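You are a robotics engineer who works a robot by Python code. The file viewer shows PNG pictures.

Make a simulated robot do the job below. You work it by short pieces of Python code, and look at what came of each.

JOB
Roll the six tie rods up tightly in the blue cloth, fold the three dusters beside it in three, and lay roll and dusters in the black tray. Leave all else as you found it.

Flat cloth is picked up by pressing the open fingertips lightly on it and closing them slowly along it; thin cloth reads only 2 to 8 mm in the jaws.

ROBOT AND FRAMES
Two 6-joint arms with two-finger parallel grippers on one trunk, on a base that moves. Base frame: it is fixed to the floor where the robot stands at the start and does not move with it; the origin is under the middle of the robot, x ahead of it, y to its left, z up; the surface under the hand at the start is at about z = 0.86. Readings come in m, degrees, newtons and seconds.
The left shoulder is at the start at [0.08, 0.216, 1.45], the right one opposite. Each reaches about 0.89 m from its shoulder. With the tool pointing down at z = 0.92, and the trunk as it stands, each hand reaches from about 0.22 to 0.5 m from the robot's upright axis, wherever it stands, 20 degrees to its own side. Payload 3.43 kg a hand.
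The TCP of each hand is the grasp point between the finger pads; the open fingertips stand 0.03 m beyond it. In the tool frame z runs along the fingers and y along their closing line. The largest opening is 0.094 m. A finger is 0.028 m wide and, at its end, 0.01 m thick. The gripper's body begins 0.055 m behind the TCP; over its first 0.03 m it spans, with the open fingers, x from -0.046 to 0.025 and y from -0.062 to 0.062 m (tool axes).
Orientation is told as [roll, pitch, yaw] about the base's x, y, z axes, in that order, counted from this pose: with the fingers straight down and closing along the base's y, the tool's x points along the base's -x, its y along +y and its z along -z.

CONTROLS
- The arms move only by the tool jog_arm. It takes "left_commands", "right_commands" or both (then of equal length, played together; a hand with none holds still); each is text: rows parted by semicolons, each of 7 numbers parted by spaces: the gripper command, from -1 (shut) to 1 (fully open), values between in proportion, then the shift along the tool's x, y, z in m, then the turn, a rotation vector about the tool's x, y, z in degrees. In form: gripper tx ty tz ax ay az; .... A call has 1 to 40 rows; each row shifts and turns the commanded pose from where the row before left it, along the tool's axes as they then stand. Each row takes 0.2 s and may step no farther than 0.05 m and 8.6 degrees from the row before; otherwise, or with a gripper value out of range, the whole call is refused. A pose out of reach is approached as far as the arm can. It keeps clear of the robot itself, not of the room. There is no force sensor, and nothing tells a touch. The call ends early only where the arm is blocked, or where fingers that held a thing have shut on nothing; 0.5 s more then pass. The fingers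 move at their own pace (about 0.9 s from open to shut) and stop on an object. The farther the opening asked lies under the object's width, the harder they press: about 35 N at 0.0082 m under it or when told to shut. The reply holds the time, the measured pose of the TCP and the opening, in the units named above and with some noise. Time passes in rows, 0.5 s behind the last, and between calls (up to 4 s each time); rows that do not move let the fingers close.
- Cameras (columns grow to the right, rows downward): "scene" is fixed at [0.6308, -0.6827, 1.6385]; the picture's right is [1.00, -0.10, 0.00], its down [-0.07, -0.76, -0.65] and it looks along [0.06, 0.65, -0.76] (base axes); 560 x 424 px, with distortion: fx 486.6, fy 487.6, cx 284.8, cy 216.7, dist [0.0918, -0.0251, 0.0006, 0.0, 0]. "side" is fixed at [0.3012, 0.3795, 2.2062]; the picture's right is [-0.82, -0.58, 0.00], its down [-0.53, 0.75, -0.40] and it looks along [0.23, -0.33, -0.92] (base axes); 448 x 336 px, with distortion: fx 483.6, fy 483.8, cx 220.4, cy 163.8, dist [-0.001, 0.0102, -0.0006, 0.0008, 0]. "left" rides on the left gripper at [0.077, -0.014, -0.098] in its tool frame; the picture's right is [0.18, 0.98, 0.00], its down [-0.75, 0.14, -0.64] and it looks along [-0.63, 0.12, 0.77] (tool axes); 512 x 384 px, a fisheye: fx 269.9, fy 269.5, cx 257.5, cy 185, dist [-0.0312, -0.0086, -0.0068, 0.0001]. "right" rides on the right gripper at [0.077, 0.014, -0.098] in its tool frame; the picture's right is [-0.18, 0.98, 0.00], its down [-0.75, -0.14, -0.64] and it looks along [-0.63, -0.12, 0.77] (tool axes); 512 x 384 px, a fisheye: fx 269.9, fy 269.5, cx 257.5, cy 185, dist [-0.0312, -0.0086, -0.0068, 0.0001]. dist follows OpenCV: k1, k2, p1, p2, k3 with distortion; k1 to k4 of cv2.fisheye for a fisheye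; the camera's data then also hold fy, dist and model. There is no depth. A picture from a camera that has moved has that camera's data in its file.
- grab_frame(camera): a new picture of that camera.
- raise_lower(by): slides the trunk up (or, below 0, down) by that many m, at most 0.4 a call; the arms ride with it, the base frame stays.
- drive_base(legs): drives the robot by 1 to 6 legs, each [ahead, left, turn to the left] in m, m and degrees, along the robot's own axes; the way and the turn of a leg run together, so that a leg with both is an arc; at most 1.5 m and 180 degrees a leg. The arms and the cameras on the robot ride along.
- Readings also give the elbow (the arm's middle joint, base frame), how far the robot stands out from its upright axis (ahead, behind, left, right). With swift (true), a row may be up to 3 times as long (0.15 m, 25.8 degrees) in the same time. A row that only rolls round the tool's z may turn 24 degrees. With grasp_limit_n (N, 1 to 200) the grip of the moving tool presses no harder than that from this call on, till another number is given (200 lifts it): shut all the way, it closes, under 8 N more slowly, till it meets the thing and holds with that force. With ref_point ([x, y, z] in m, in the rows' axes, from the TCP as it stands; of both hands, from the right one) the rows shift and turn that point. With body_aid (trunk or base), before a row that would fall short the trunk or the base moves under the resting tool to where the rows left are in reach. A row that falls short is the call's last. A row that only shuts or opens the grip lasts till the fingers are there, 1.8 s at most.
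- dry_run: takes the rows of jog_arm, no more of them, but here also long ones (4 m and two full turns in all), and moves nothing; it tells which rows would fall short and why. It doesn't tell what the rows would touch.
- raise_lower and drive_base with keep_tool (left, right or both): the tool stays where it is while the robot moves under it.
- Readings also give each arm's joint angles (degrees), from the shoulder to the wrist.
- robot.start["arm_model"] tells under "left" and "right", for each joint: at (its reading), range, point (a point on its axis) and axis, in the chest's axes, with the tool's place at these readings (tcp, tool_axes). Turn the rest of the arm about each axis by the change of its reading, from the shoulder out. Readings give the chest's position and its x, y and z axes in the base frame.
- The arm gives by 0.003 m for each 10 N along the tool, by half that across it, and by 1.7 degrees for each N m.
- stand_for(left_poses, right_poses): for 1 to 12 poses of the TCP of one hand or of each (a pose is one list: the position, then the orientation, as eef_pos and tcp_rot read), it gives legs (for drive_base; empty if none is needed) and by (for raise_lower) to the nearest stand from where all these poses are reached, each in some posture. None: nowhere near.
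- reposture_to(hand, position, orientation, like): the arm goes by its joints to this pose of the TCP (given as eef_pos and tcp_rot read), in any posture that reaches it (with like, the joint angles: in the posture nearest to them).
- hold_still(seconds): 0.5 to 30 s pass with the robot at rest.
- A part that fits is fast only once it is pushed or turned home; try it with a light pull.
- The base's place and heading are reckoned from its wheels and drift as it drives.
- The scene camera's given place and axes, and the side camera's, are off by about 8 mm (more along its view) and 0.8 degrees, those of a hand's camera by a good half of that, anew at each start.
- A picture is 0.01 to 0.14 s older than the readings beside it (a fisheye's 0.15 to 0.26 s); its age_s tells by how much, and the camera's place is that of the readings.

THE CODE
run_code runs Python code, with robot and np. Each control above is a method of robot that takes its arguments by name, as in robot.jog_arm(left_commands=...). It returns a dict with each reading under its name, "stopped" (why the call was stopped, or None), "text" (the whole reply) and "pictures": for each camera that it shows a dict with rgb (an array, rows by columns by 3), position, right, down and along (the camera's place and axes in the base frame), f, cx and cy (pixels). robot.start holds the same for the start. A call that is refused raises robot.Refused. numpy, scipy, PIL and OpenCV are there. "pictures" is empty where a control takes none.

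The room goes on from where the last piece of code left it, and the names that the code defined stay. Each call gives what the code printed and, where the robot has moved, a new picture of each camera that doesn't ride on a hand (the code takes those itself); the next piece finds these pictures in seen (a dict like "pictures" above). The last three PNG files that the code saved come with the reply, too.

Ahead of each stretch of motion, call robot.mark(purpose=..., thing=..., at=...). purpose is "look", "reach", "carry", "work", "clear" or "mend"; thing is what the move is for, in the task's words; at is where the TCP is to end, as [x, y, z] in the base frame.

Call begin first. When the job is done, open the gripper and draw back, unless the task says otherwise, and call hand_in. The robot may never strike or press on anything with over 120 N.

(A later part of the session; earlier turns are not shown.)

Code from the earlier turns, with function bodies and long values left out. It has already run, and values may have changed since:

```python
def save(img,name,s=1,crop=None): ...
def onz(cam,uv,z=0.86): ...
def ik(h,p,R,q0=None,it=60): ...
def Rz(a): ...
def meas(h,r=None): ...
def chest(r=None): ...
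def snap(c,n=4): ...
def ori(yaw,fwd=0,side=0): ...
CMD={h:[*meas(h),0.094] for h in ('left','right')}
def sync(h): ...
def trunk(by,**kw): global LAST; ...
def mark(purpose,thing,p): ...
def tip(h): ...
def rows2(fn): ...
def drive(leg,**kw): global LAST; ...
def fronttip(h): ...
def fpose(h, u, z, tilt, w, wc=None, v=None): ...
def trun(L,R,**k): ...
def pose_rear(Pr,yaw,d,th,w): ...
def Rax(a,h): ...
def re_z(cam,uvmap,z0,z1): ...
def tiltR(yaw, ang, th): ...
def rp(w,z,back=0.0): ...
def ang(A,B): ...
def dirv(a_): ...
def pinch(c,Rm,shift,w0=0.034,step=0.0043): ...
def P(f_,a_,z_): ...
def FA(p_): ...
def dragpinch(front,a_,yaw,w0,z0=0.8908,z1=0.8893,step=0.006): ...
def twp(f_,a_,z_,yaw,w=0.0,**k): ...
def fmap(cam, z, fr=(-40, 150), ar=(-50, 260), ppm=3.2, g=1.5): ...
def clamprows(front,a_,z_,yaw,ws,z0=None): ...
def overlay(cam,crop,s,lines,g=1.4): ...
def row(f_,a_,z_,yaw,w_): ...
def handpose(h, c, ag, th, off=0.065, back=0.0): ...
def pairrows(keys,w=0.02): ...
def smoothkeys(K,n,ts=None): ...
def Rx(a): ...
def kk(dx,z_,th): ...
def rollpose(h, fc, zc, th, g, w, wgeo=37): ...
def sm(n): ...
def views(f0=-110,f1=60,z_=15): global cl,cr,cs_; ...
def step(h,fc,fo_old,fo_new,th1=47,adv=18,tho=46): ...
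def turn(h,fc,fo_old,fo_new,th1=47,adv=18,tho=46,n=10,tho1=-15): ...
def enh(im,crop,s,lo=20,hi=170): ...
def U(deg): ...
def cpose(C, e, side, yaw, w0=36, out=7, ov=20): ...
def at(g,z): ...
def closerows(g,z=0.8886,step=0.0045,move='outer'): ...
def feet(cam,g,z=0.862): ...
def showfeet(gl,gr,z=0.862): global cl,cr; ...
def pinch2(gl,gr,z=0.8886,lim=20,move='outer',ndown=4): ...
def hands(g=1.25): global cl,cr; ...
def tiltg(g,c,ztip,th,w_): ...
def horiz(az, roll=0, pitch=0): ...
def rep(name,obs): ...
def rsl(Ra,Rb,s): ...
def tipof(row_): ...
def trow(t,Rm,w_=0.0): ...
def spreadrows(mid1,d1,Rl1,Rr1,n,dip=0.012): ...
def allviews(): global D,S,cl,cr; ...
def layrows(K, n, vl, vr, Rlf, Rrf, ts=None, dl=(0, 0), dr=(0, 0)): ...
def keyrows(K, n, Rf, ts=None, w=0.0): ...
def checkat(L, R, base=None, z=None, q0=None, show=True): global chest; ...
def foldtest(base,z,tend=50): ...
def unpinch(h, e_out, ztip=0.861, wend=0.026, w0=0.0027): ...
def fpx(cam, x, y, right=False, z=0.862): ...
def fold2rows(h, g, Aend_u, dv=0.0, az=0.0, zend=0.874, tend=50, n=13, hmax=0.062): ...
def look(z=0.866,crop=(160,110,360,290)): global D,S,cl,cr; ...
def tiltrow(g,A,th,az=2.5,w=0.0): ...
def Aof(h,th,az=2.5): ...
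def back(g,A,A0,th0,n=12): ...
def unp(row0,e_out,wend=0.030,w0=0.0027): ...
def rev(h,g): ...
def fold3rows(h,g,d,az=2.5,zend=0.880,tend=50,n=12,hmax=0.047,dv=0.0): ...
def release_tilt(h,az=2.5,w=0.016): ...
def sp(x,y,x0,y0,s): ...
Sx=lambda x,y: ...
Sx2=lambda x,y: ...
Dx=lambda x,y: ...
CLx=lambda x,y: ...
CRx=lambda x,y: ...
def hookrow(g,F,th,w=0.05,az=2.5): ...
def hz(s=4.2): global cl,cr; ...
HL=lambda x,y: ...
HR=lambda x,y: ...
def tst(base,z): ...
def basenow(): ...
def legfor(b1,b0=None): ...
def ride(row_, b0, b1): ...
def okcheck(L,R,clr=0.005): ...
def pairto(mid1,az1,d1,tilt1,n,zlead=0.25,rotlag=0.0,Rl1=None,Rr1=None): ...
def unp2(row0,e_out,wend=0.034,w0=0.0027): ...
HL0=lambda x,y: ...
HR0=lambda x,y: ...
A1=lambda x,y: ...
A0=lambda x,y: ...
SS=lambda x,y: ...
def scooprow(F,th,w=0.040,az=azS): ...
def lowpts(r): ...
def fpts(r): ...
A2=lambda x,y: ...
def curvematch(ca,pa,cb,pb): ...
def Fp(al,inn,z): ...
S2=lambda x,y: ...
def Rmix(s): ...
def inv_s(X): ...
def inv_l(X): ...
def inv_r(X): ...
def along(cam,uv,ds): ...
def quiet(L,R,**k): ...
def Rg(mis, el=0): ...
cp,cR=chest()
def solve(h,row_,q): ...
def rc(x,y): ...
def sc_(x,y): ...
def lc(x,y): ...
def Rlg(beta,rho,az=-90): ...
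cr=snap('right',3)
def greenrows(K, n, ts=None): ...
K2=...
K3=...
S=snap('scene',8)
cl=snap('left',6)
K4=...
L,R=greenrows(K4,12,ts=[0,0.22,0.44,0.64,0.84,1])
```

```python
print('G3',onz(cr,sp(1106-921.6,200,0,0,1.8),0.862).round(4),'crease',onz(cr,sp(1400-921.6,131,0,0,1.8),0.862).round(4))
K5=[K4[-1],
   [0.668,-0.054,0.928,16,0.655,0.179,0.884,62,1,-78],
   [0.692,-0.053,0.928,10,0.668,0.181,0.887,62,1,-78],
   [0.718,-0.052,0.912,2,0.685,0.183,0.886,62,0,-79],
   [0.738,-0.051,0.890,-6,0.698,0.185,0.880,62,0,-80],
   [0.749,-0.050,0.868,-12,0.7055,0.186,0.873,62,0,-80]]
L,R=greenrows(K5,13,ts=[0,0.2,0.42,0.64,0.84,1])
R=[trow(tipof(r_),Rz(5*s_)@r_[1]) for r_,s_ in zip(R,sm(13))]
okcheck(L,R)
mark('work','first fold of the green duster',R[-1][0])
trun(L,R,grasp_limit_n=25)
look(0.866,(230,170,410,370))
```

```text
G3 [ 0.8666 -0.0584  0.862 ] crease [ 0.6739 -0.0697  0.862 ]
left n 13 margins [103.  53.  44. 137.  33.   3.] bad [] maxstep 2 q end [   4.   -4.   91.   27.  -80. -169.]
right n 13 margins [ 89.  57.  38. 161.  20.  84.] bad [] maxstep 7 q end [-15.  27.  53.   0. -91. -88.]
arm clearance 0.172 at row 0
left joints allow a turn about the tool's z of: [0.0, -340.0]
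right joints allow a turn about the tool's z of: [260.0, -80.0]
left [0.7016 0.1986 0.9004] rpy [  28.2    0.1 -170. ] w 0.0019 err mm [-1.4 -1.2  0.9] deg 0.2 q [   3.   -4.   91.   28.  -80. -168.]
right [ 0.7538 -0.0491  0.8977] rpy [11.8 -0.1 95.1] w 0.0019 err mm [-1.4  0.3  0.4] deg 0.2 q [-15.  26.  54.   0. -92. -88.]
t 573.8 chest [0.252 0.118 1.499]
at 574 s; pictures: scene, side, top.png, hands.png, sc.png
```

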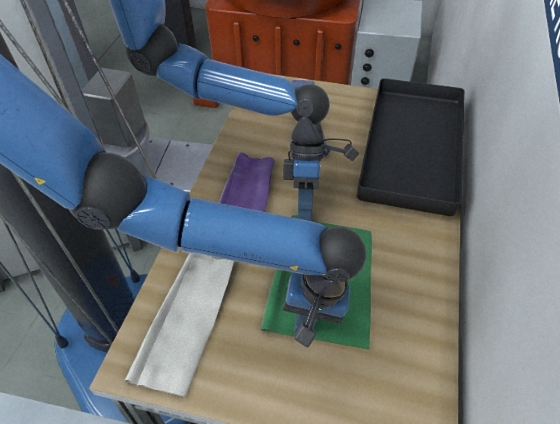

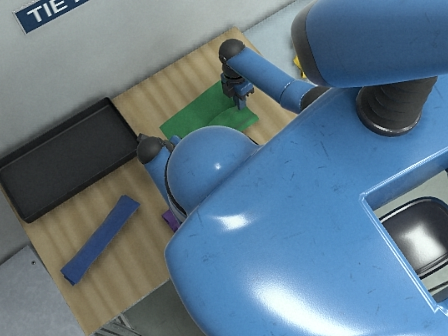

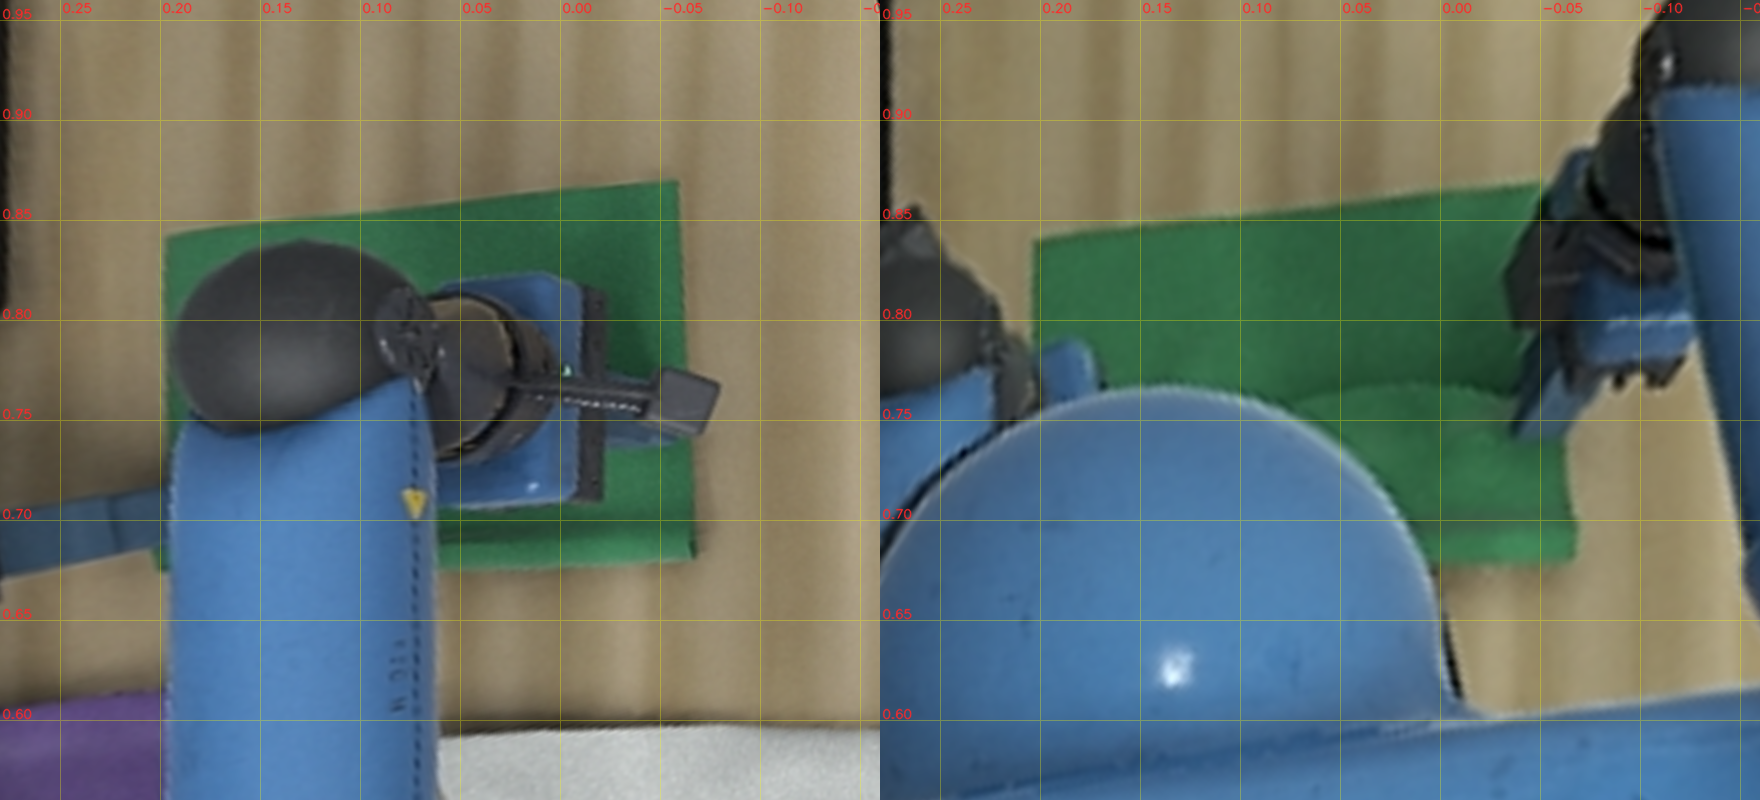

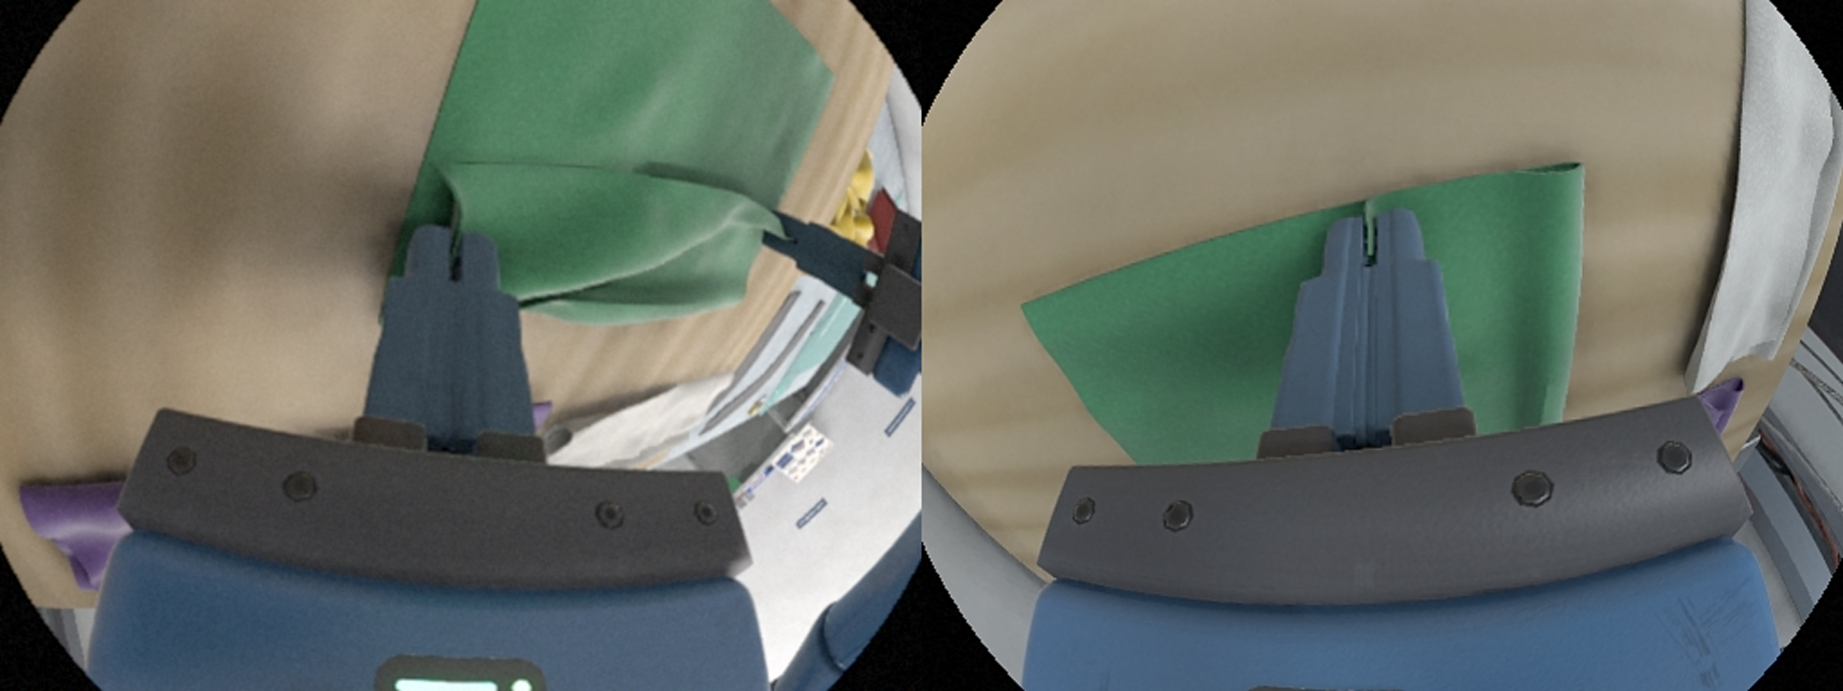

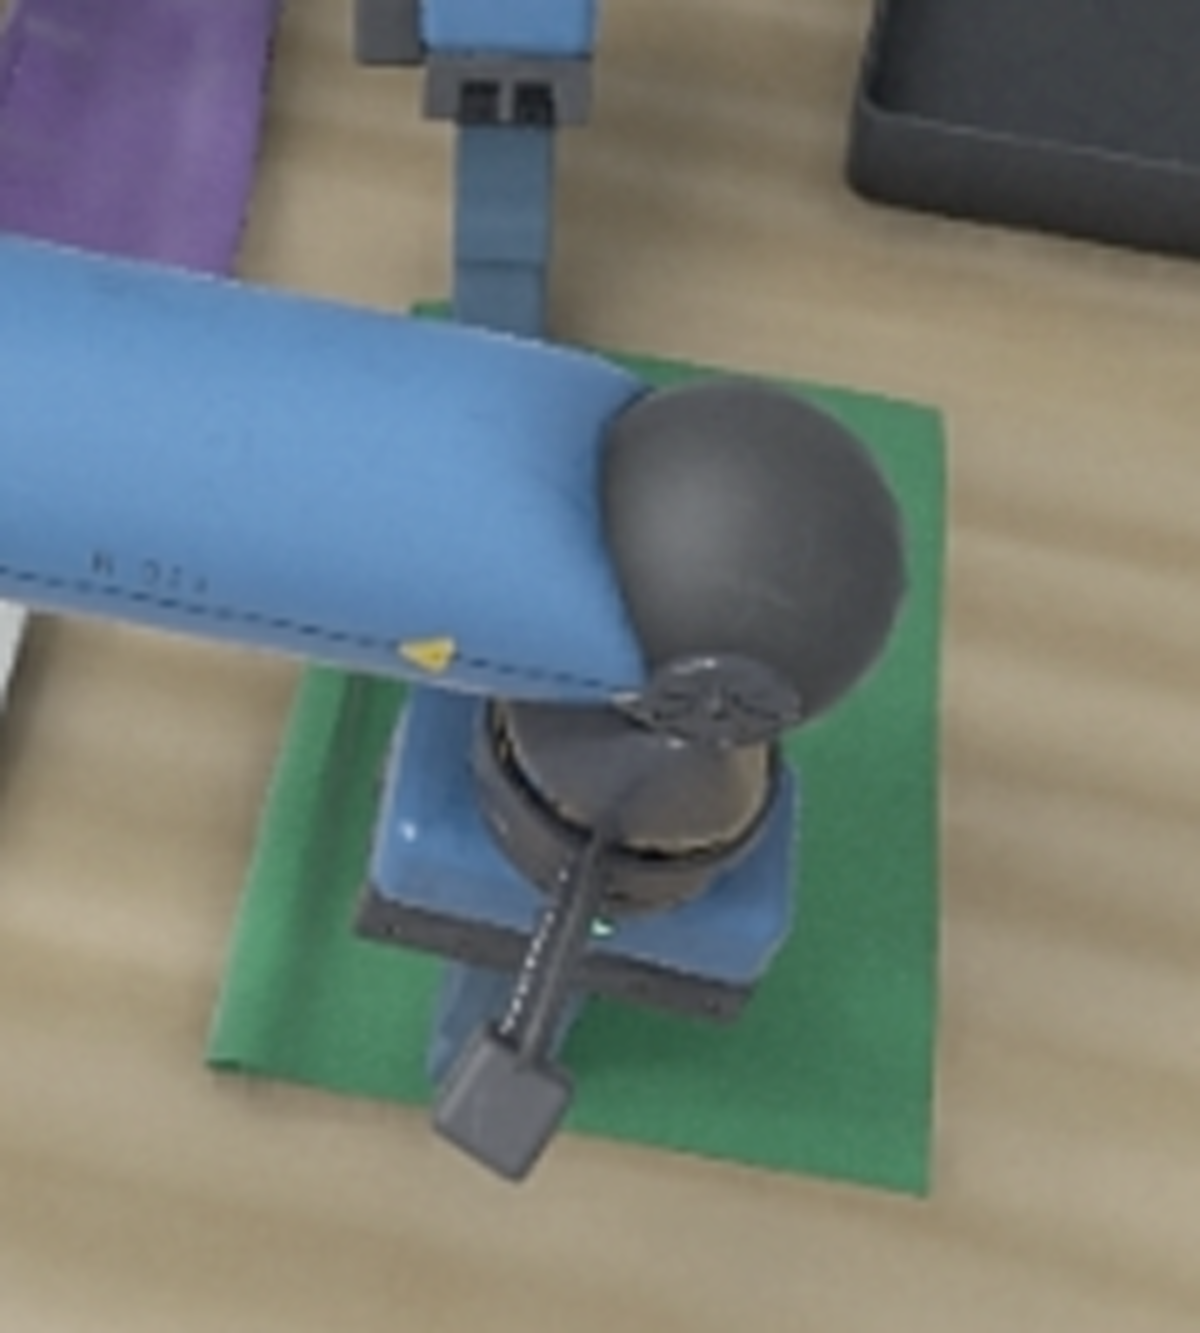

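```python
def solveat(h,row_,q,base,zc):
    cp_=np.array([base[0],base[1],zc]); cR_=Rz(base[2]-np.degrees(np.arctan2(cR[1,0],cR[0,0])))@cR
    return ik(h,cR_.T@(row_[0]-cp_),cR_.T@row_[1],q)
print(basenow())
for base in [(0.25,0.121,-8.2),(0.25,0.25,-5),(0.25,0.30,-5),(0.25,0.34,0),(0.25,0.34,-10)]:
  for zc in (1.50,1.44,1.39):
    s_=''
    for tp,beta,az_ in [((0.66,0.18,0.925),28,-80),((0.68,0.18,0.91),32,-80),((0.706,0.186,0.882),40,-80)]:
        q,ok,mg=solveat('left',trow(tp,Rlg(beta,0,az_)),np.array([0,0,95,35,-85,-160.]),base,zc)
        s_+=' rho max %3.0f%s'%(q[5]+170,' ' if ok and mg[:5].min()>0 else '!')
    for h,tp,Rm,q0 in [('right',(0.749,-0.05,0.868),ori(95,-12),[-15,27,53,0,-91,-88]),('right',(0.665,-0.055,0.935),ori(90,17),[-15,0,100,0,-91,-88]),('right',(0.858,-0.05,0.858),ori(95,0),[-15,40,30,0,-91,-88]),('left',(0.83,0.195,0.858),ori(-85,0),[-15,40,30,0,-91,-88])]:
        q,ok,mg=solveat(h,trow(tp,Rm),np.array(q0,float),base,zc); s_+=' %s %3.0f'%('ok' if ok else 'NO',mg.min())
    print(base,zc,s_)
```

```text
(np.float64(0.24918801600221), np.float64(0.12065827995606701), np.float64(-8.220807946165756))
(0.25, 0.121, -8.2) 1.5  rho max -22  rho max -20  rho max -18  ok  24 ok  31 NO   3 ok  35
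(0.25, 0.121, -8.2) 1.44  rho max -12  rho max -11  rho max  -9  ok  11 ok  20 ok  34 ok  23
(0.25, 0.121, -8.2) 1.39  rho max  -5  rho max  -4  rho max  -2  ok   2 ok  10 ok  23 ok  14
(0.25, 0.25, -5) 1.5  rho max  -9  rho max  -7  rho max  -3  ok  23 ok  31 NO   8 ok  16
(0.25, 0.25, -5) 1.44  rho max   1  rho max   3  rho max   7  ok  11 ok  20 ok  32 ok  31
(0.25, 0.25, -5) 1.39  rho max  10  rho max  11  rho max  13  ok   2 ok  10 ok  22 ok  21
(0.25, 0.3, -5) 1.5  rho max  -4  rho max  -2  rho max   2  ok  24 ok  30 NO   8 NO   5
(0.25, 0.3, -5) 1.44  rho max   7  rho max   9  rho max  12  ok  12 ok  19 ok  34 ok  33
(0.25, 0.3, -5) 1.39  rho max  15  rho max  17  rho max  19  ok   3 ok   9 ok  23 ok  25
(0.25, 0.34, 0) 1.5  rho max  -2  rho max   1  rho max   5  ok  24 ok  28 NO  16 NO   0
(0.25, 0.34, 0) 1.44  rho max  11  rho max  12  rho max  15  ok  12 ok  18 ok  33 NO  18
(0.25, 0.34, 0) 1.39  rho max  19  rho max  20  rho max  22  ok   3 ok   8 ok  22 ok  10
(0.25, 0.34, -10) 1.5  rho max  -1  rho max   2  rho max   7  ok  30 ok  29 NO   8 NO   3
(0.25, 0.34, -10) 1.44  rho max  11  rho max  13  rho max  17  ok  16 ok  19 ok  10 ok  31
(0.25, 0.34, -10) 1.39  rho max  20  rho max  21  rho max  24  ok   6 ok  10 ok  29 ok  26
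at 574 s; pictures: none, as the robot has not moved
```

```python
leg=legfor((0.25,0.30,-5)); print(leg)
p0={h:meas(h) for h in CMD}
mark('mend','pleat in the green duster',CMD['left'][0])
drive(leg,keep_tool='both')
trunk(-0.10,keep_tool='both')
for h in CMD: print(h,((meas(h)[0]-p0[h][0])*1000).round(1)); sync(h)
print(basenow())
look(0.866,(230,170,410,370))
```

```text
[-0.01984140212199137, 0.178266378761942, 3.220807946165756]
left [0.7008 0.2016 0.9007] rpy [  27.9    0.  -169.6] w 0.0019 err mm [-2.3  1.8  1.2] deg 0.4 q [ -28.    7.   78.   22.  -67. -143.]
right [ 0.754  -0.0465  0.8978] rpy [11.8 -0.3 95.1] w 0.0019 err mm [-1.2  3.   0.5] deg 0.4 q [   9.   26.   54.   -4.  -92. -109.]
t 577.9 chest [0.251 0.298 1.499]
left [0.7008 0.2013 0.9019] rpy [  27.8    0.  -169.5] w 0.0019 err mm [-2.2  1.5  2.4] deg 0.5 q [ -28.    7.   97.   20.  -84. -136.]
right [ 0.7543 -0.047   0.8978] rpy [11.8 -0.3 95.1] w 0.0019 err mm [-0.9  2.5  0.5] deg 0.4 q [   9.   24.   76.   -4. -111. -110.]
t 580.0 chest [0.251 0.297 1.4  ]
left [-0.8  2.7  1.5]
right [0.4 2.2 0.1]
(np.float64(0.2516196949060342), np.float64(0.2974606751256707), np.float64(-4.4208079461657555))
at 580 s; pictures: scene, side, top.png, hands.png, sc.png
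```

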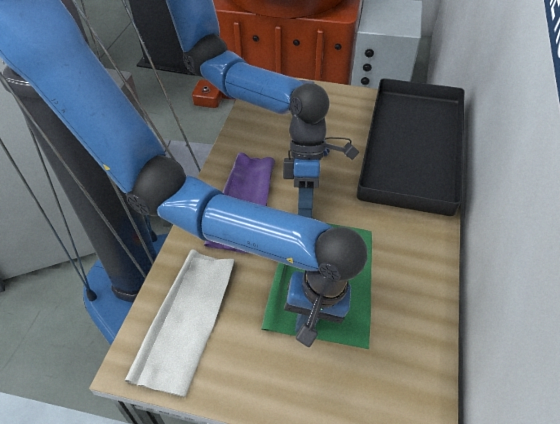

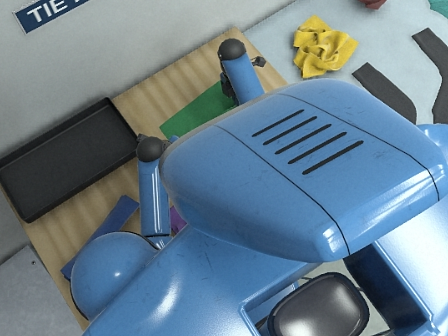

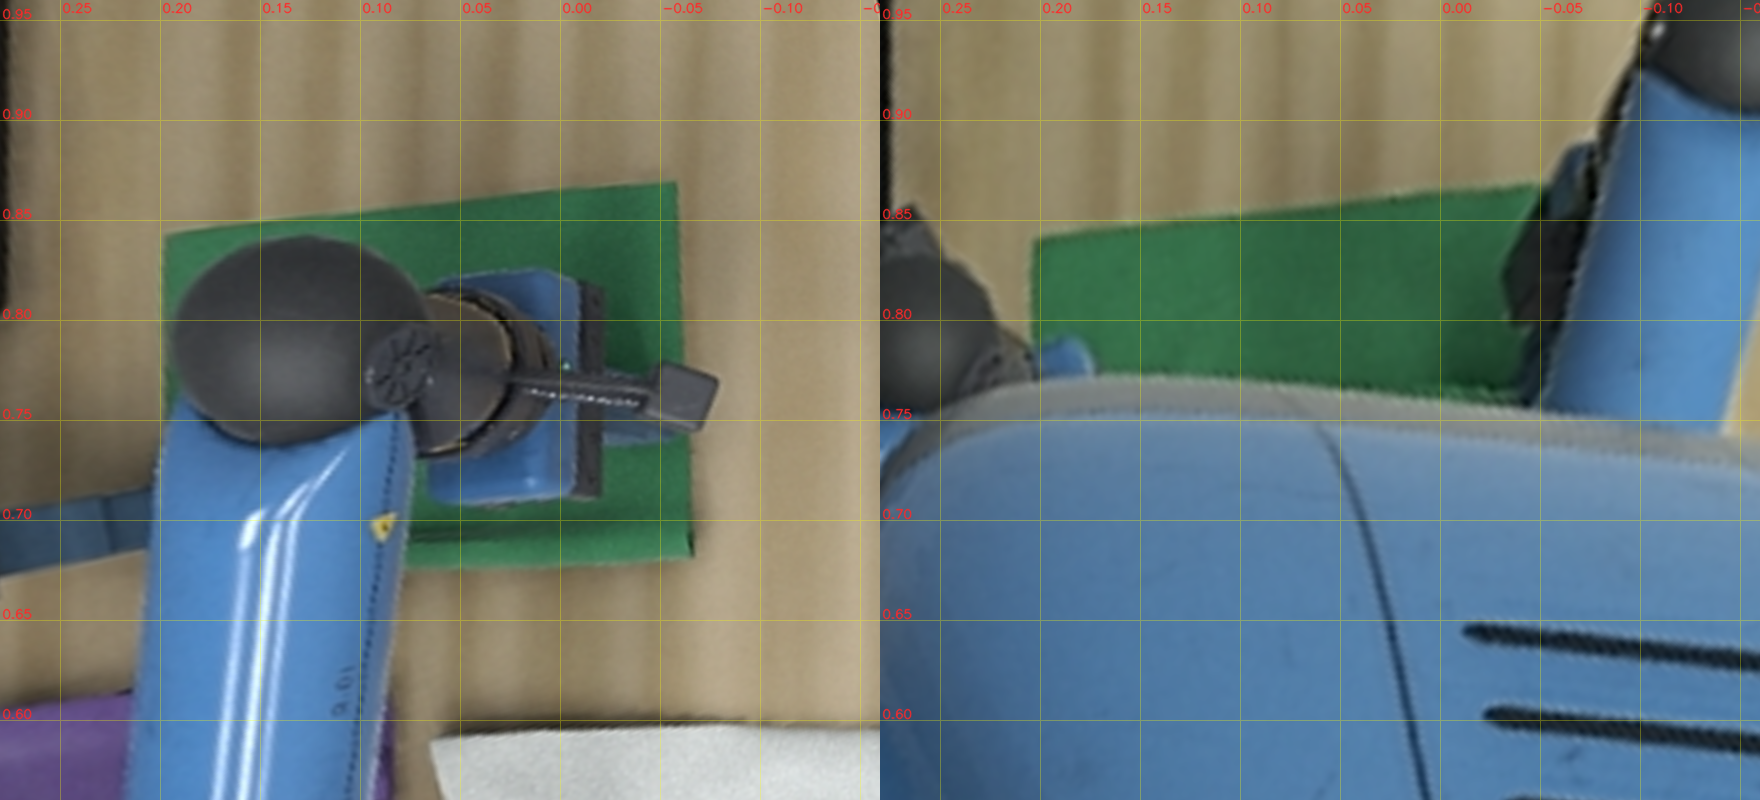

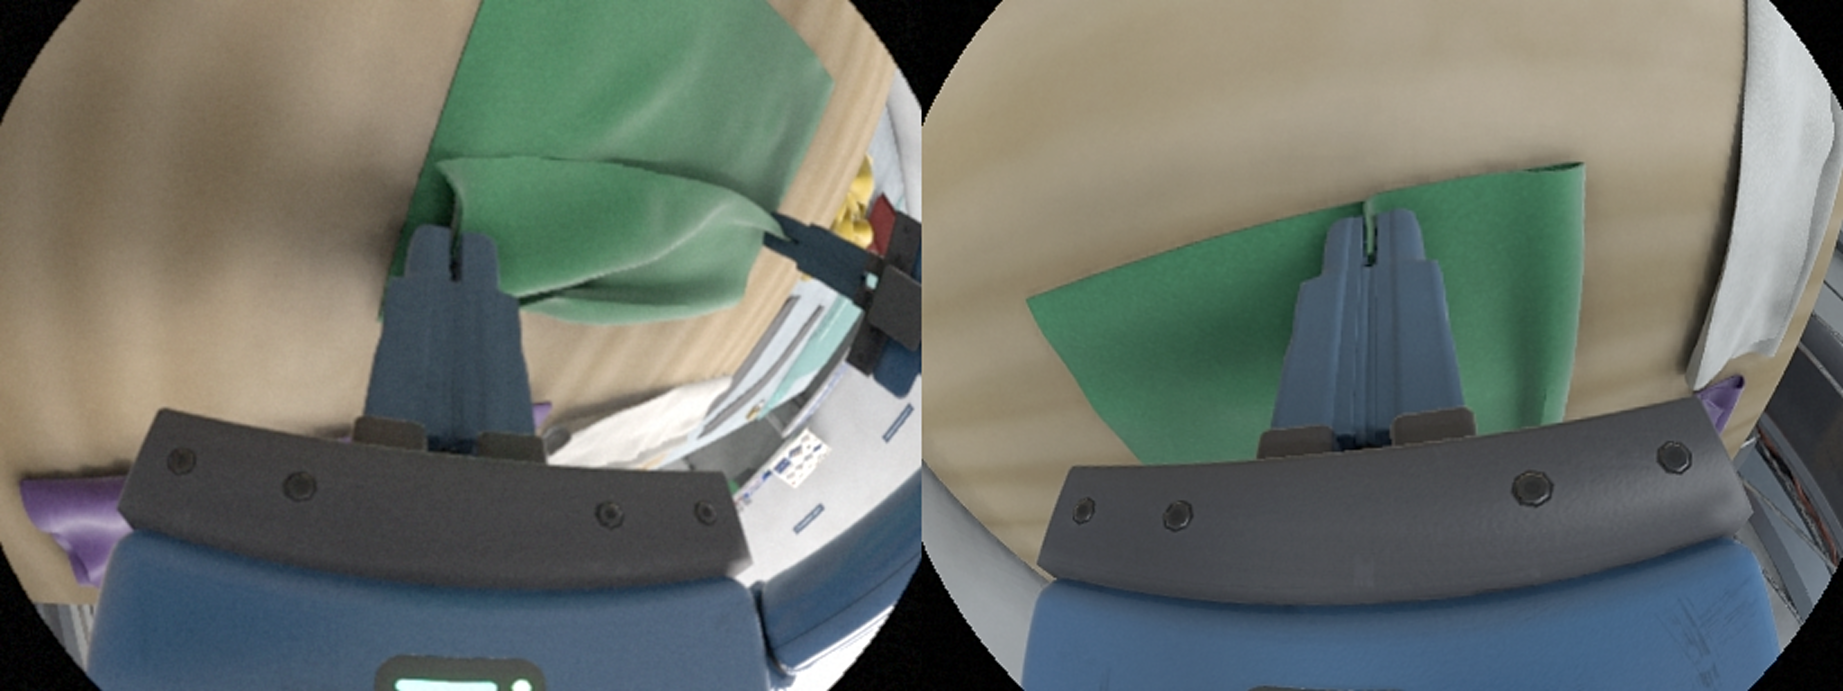

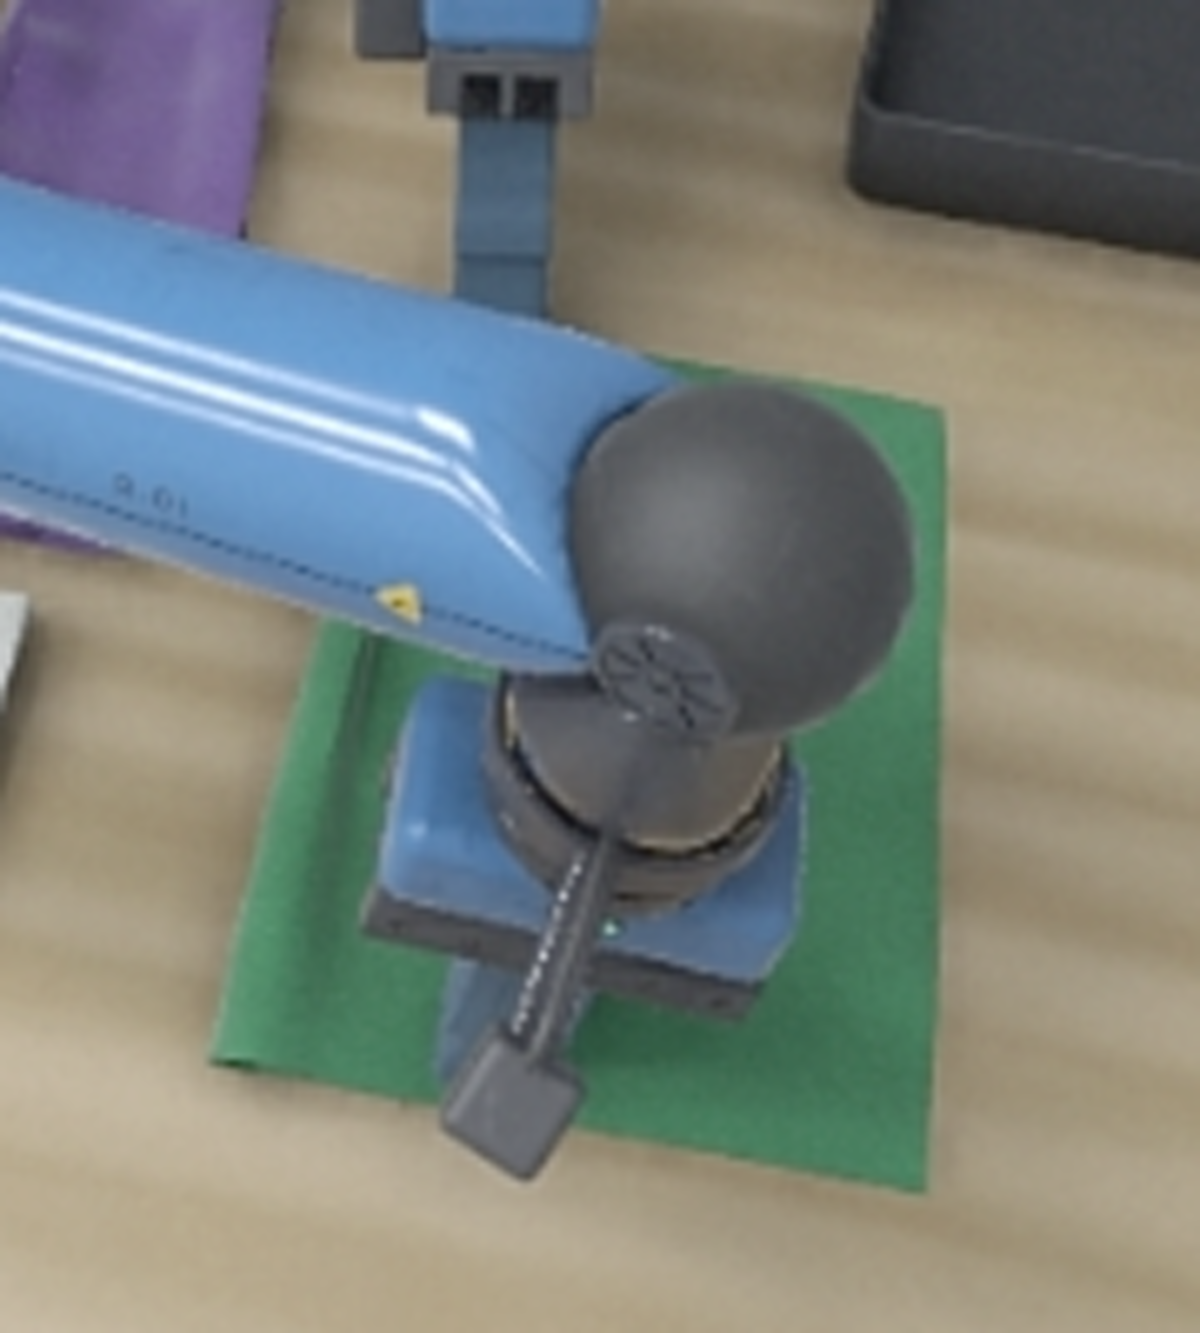

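```python
cp,cR=chest()
def greenrows2(K,n,ts=None):
    L,R=greenrows(K,n,ts); return L,[trow(tipof(r_),Rz(5)@r_[1]) for r_ in R]
tl0,tr0=tipof(CMD['left']),tipof(CMD['right']); print(tl0,tr0)
K6=[[*tr0,-12,*tl0,62,0,-80],
   [0.736,-0.048,0.894,-4,0.706,0.187,0.903,51,6,-80],
   [0.714,-0.049,0.916,4,0.693,0.187,0.926,40,12,-80],
   [0.688,-0.050,0.930,11,0.669,0.187,0.919,34,15,-80],
   [0.670,-0.051,0.932,16,0.654,0.186,0.905,33,16,-80],
   [0.660,-0.051,0.926,18,0.647,0.185,0.892,34,16,-80]]
L,R=greenrows2(K6,13,ts=[0,0.22,0.46,0.68,0.86,1])
okcheck(L,R); print([round(np.linalg.norm(tipof(a)-tipof(b)),3) for a,b in zip(L,R)])
mark('mend','pleat in the green duster',L[-1][0])
trun(L,R,grasp_limit_n=25)
look(0.862,(230,170,410,370))
```

```text
[0.7034 0.1876 0.8754] [ 0.7481 -0.0474  0.8684]
left n 13 margins [ 81.  56.  41. 115.  32.   2.] bad [] maxstep 4 q end [ -21.  -10.  104.   49.  -64. -170.]
right n 13 margins [ 86.  61.  25. 155.   3.  54.] bad [] maxstep 5 q end [  21.   -5.  122.    9. -102. -118.]
arm clearance 0.158 at row 0
[np.float64(0.239), np.float64(0.238), np.float64(0.237), np.float64(0.237), np.float64(0.237), np.float64(0.237), np.float64(0.237), np.float64(0.238), np.float64(0.238), np.float64(0.239), np.float64(0.239), np.float64(0.239), np.float64(0.239)]
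left joints allow a turn about the tool's z of: [0.0, -340.0]
right joints allow a turn about the tool's z of: [290.0, -50.0]
left [0.6428 0.209  0.9075] rpy [  55.1   13.3 -179.1] w 0.0019 err mm [ 0.1 -0.5 -1.3] deg 0.2 q [ -21.  -10.  104.   49.  -63. -171.]
right [ 0.6505 -0.0515  0.9544] rpy [-17.9  -0.1  95.1] w 0.0019 err mm [-0.3  0.3 -0.1] deg 0.2 q [  21.   -5.  122.    9. -102. -118.]
t 583.2 chest [0.251 0.298 1.4  ]
at 583 s; pictures: scene, side, top.png, hands.png, sc.png
```

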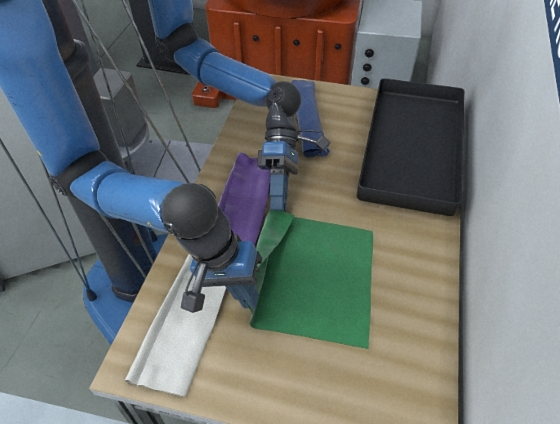

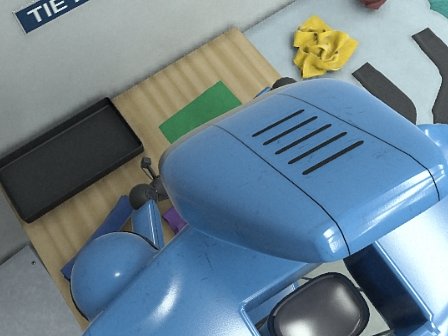

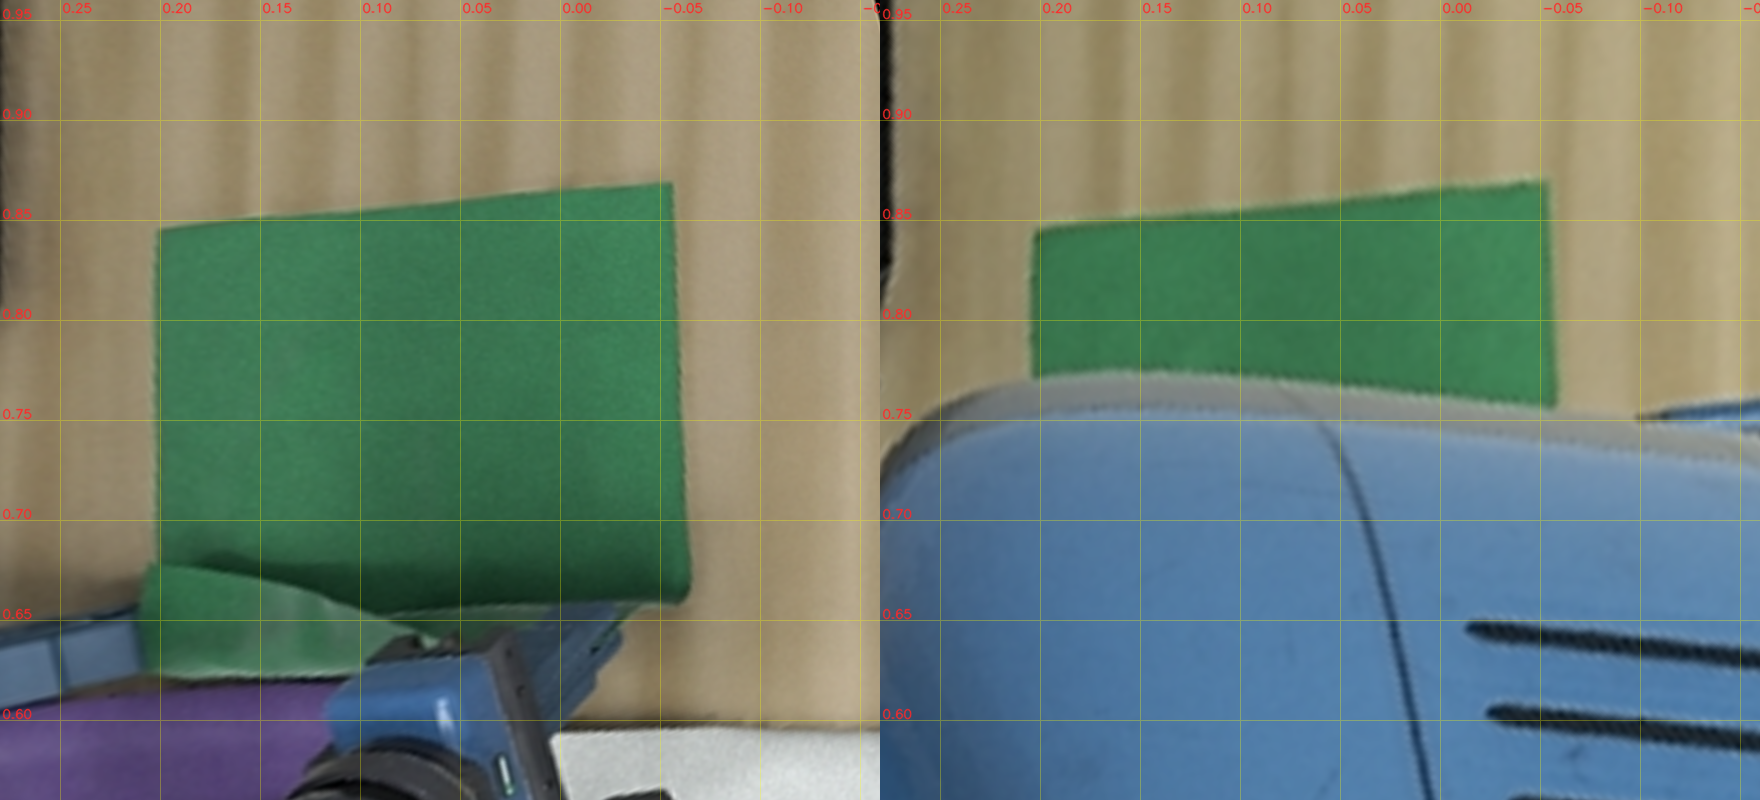

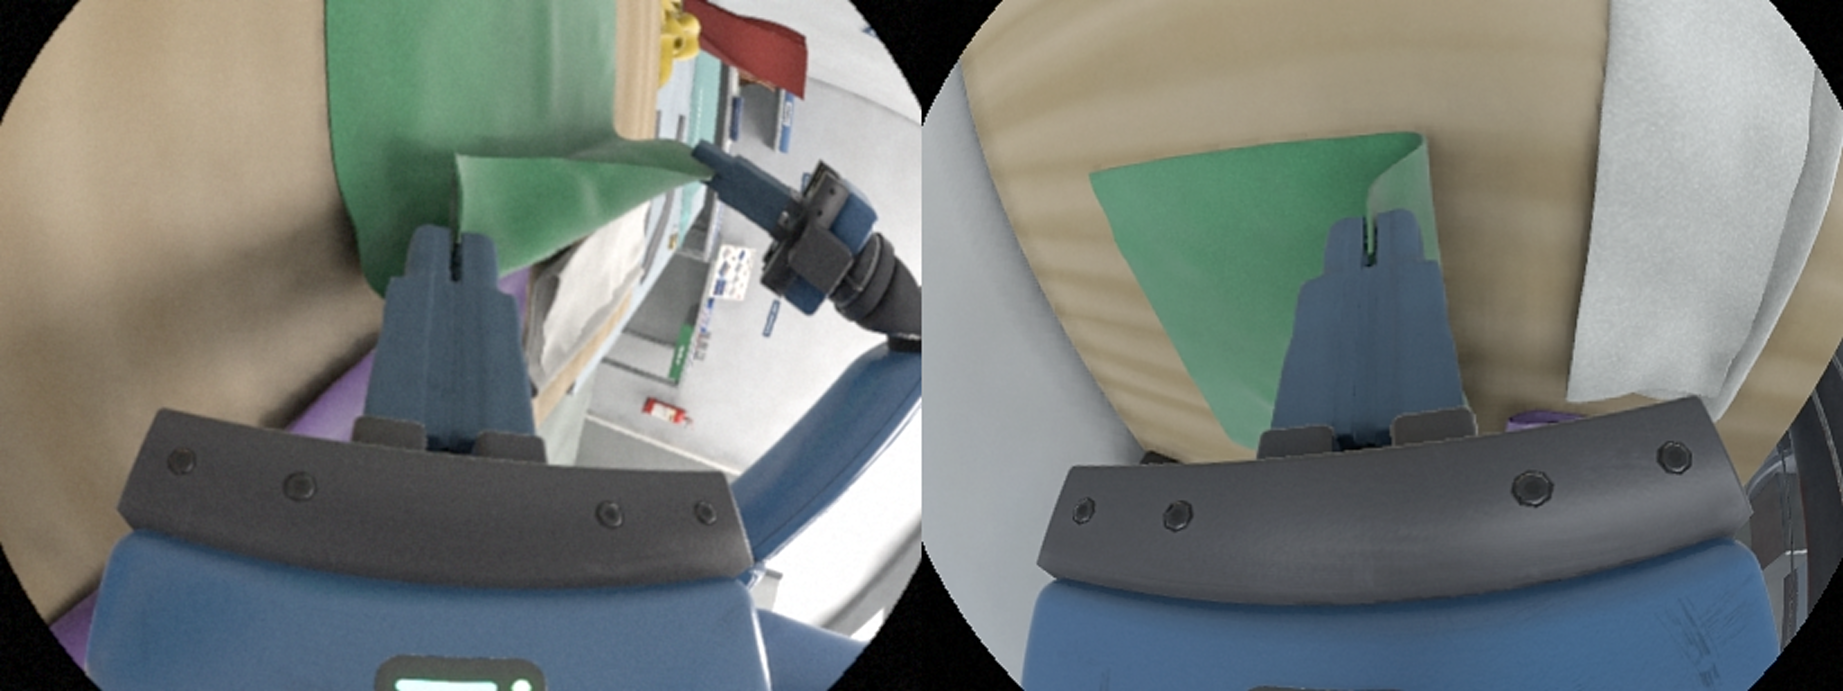

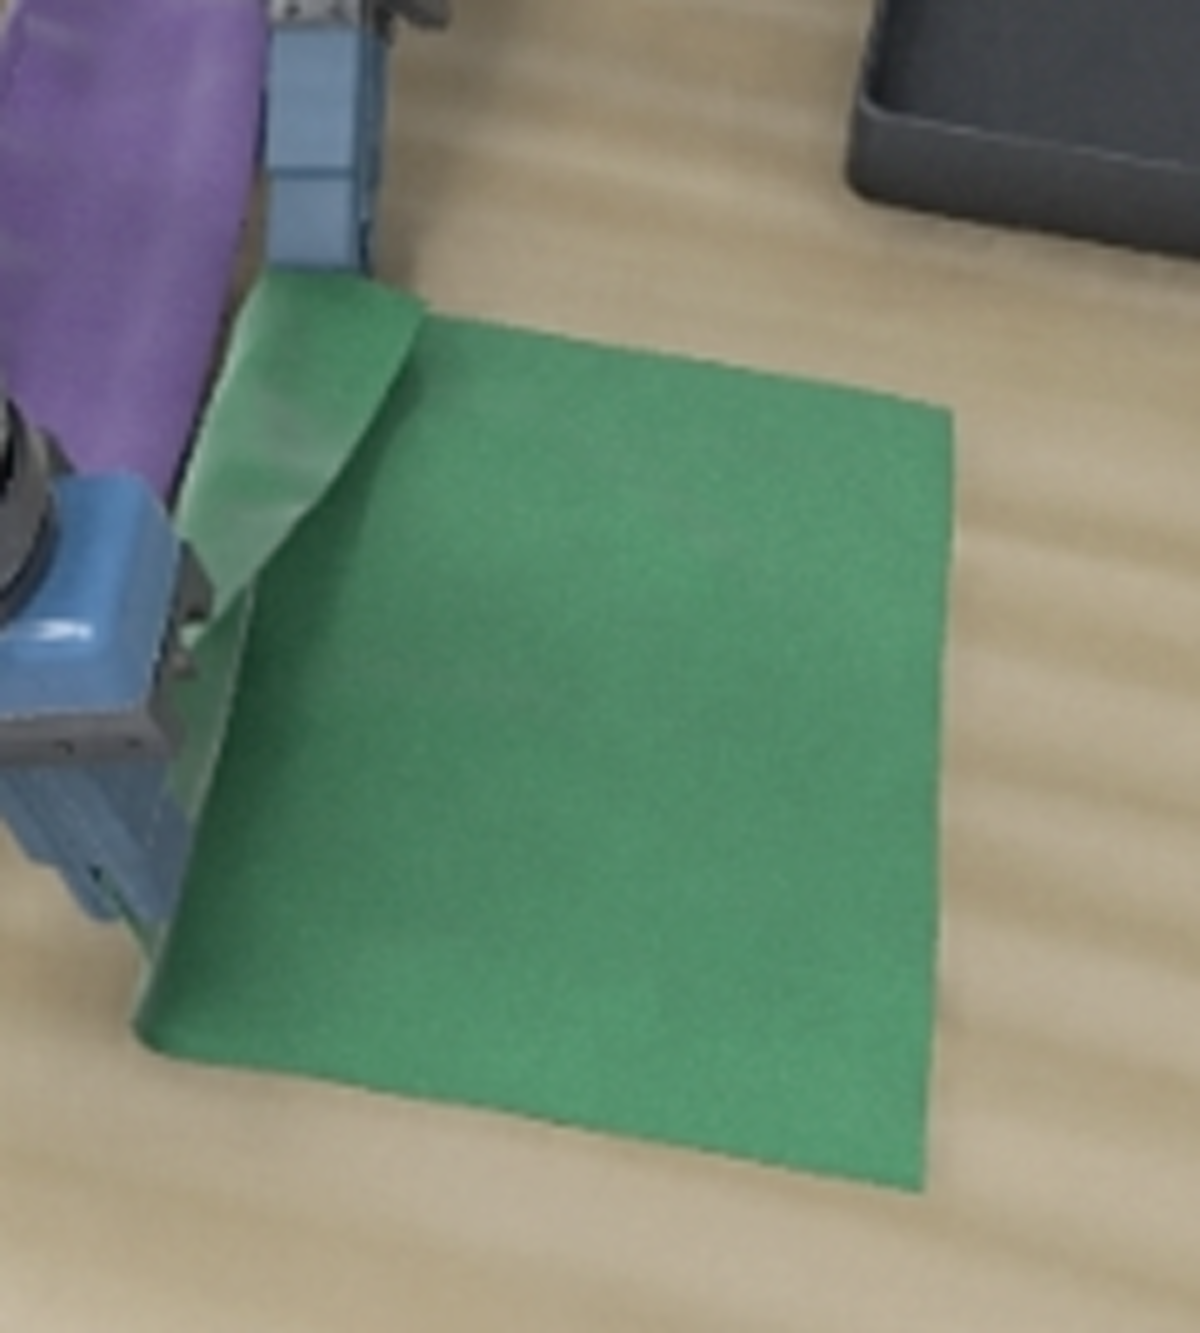

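```python
cl=snap('left',6)
save(enh(cl['rgb'],(160,40,300,190),8,10,170),'b.png')
for x,y in [(326,20),(327,100),(333,170),(342,200),(355,225),(361,260),(368,283),(384,297)]:
    print((x,y),onz(cl,sp(x,y,0,0,1.8),0.862).round(4),onz(cl,sp(x,y,0,0,1.8),0.870).round(4))
print(onz(cr,sp(1090-921.6,175,0,0,1.8),0.862).round(4), tip('left'))
```

```text
(326, 20) [0.7243 0.2027 0.862 ] [0.7232 0.2095 0.87  ]
(327, 100) [0.6999 0.2034 0.862 ] [0.7006 0.2101 0.87  ]
(333, 170) [0.6784 0.203  0.862 ] [0.6806 0.2097 0.87  ]
(342, 200) [0.6682 0.2004 0.862 ] [0.6712 0.2073 0.87  ]
(355, 225) [0.6586 0.1959 0.862 ] [0.6623 0.2032 0.87  ]
(361, 260) [0.6458 0.1947 0.862 ] [0.6505 0.2021 0.87  ]
(368, 283) [0.6364 0.1926 0.862 ] [0.6417 0.2001 0.87  ]
(384, 297) [0.6278 0.1854 0.862 ] [0.6337 0.1934 0.87  ]
[ 0.8647 -0.0562  0.862 ] [0.6471 0.1844 0.8908]
at 583 s; pictures: b.png
```

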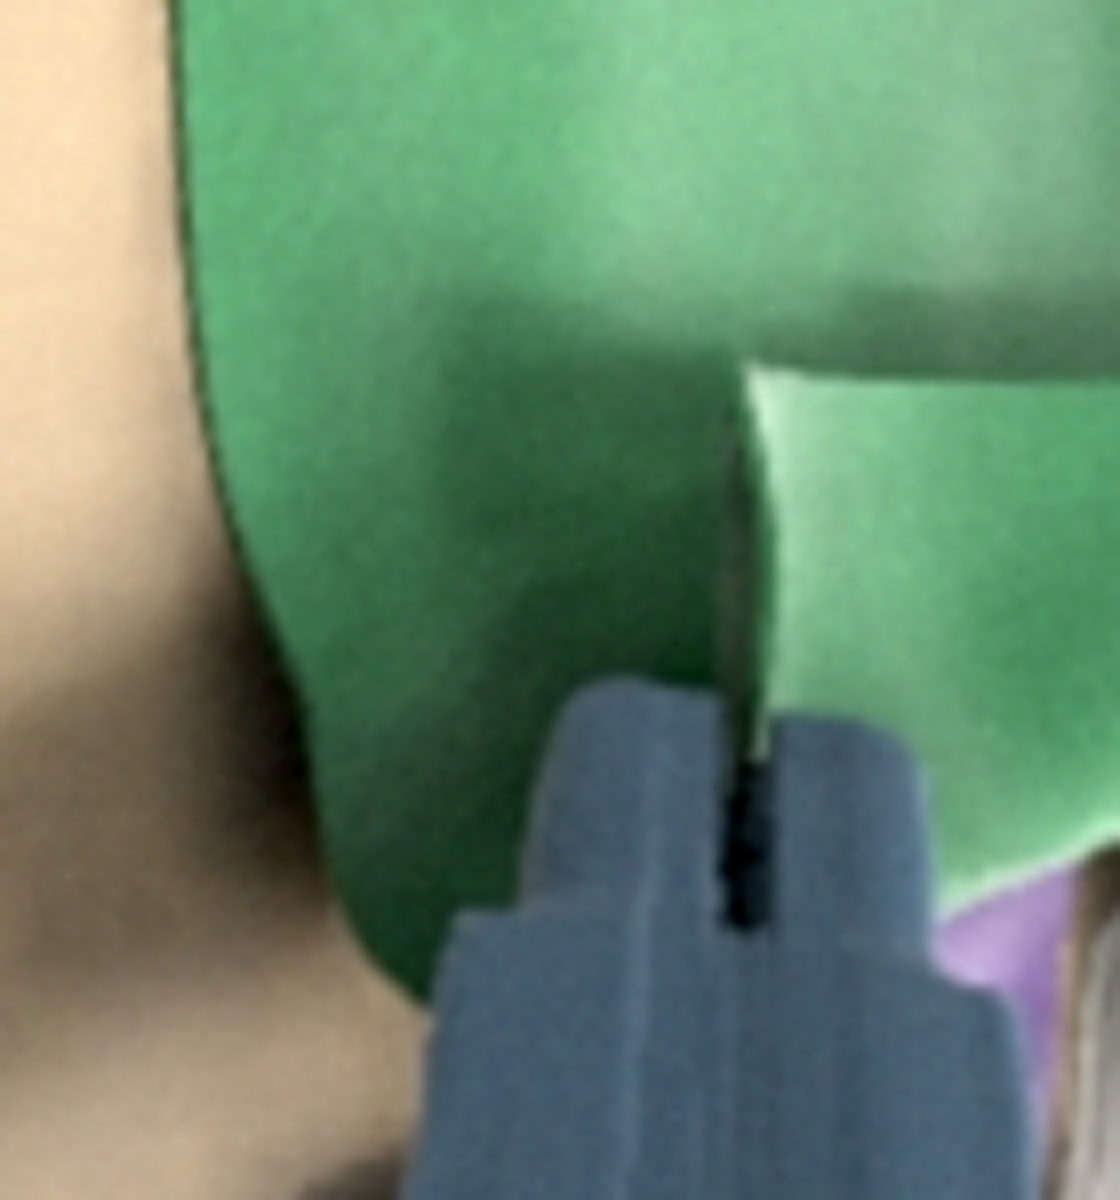

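```python
def Rlev(io,ph,psi=0,az=5):
    i_,p_=np.radians(io),np.radians(ph)
    x=np.array([np.cos(i_),0,np.sin(i_)]); z=np.array([np.sin(p_)*np.sin(i_),-np.cos(p_),-np.sin(p_)*np.cos(i_)])
    return Rz(az+psi)@np.c_[x,np.cross(z,x),z]
for tp,io_ in [((0.647,0.185,0.891),13),((0.65,0.187,0.905),35),((0.655,0.187,0.916),50),((0.655,0.187,0.92),60),((0.683,0.189,0.906),45),((0.697,0.19,0.893),30),((0.707,0.191,0.879),12)]:
    s_=''
    for psi in (0,10):
      for ph in (30,40,50,60,70):
        q,ok,mg=solve('left',trow(tp,Rlev(io_,ph,psi)),np.array([-20,-10,100,40,-60,-165.]))
        s_+=' %d/%d:%4.0f%s'%(psi,ph,q[5],' ' if ok and mg[:5].min()>0 else '!')
    print(tp,io_,s_)
```

```text
(0.647, 0.185, 0.891) 13  0/30:-174  0/40:-159  0/50:-147  0/60:-138  0/70:-132  10/30:-162  10/40:-144  10/50:-132  10/60:-124  10/70:-120 
(0.65, 0.187, 0.905) 35  0/30:-192  0/40:-168  0/50:-147  0/60:-133  0/70:-125  10/30:-172  10/40:-141  10/50:-124  10/60:-116  10/70:-112 
(0.655, 0.187, 0.916) 50  0/30:-209  0/40:-174  0/50:-140  0/60:-123  0/70:-116  10/30:-179  10/40:-131  10/50:-113  10/60:-107  10/70:-104 
(0.655, 0.187, 0.92) 60  0/30:-226  0/40:-177  0/50:-128  0/60:-112  0/70:-106  10/30:-184  10/40:-114  10/50:-102  10/60: -99  10/70: -98 
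(0.683, 0.189, 0.906) 45  0/30:-206  0/40:-179  0/50:-152  0/60:-133  0/70:-123  10/30:-186  10/40:-146  10/50:-124  10/60:-115  10/70:-110 
(0.697, 0.19, 0.893) 30  0/30:-192  0/40:-173  0/50:-156  0/60:-142  0/70:-134  10/30:-178  10/40:-154  10/50:-136  10/60:-126  10/70:-120 
(0.707, 0.191, 0.879) 12  0/30:-178  0/40:-165  0/50:-154  0/60:-145  0/70:-139  10/30:-168  10/40:-152  10/50:-140  10/60:-132  10/70:-127
at 583 s; pictures: none, as the robot has not moved
```

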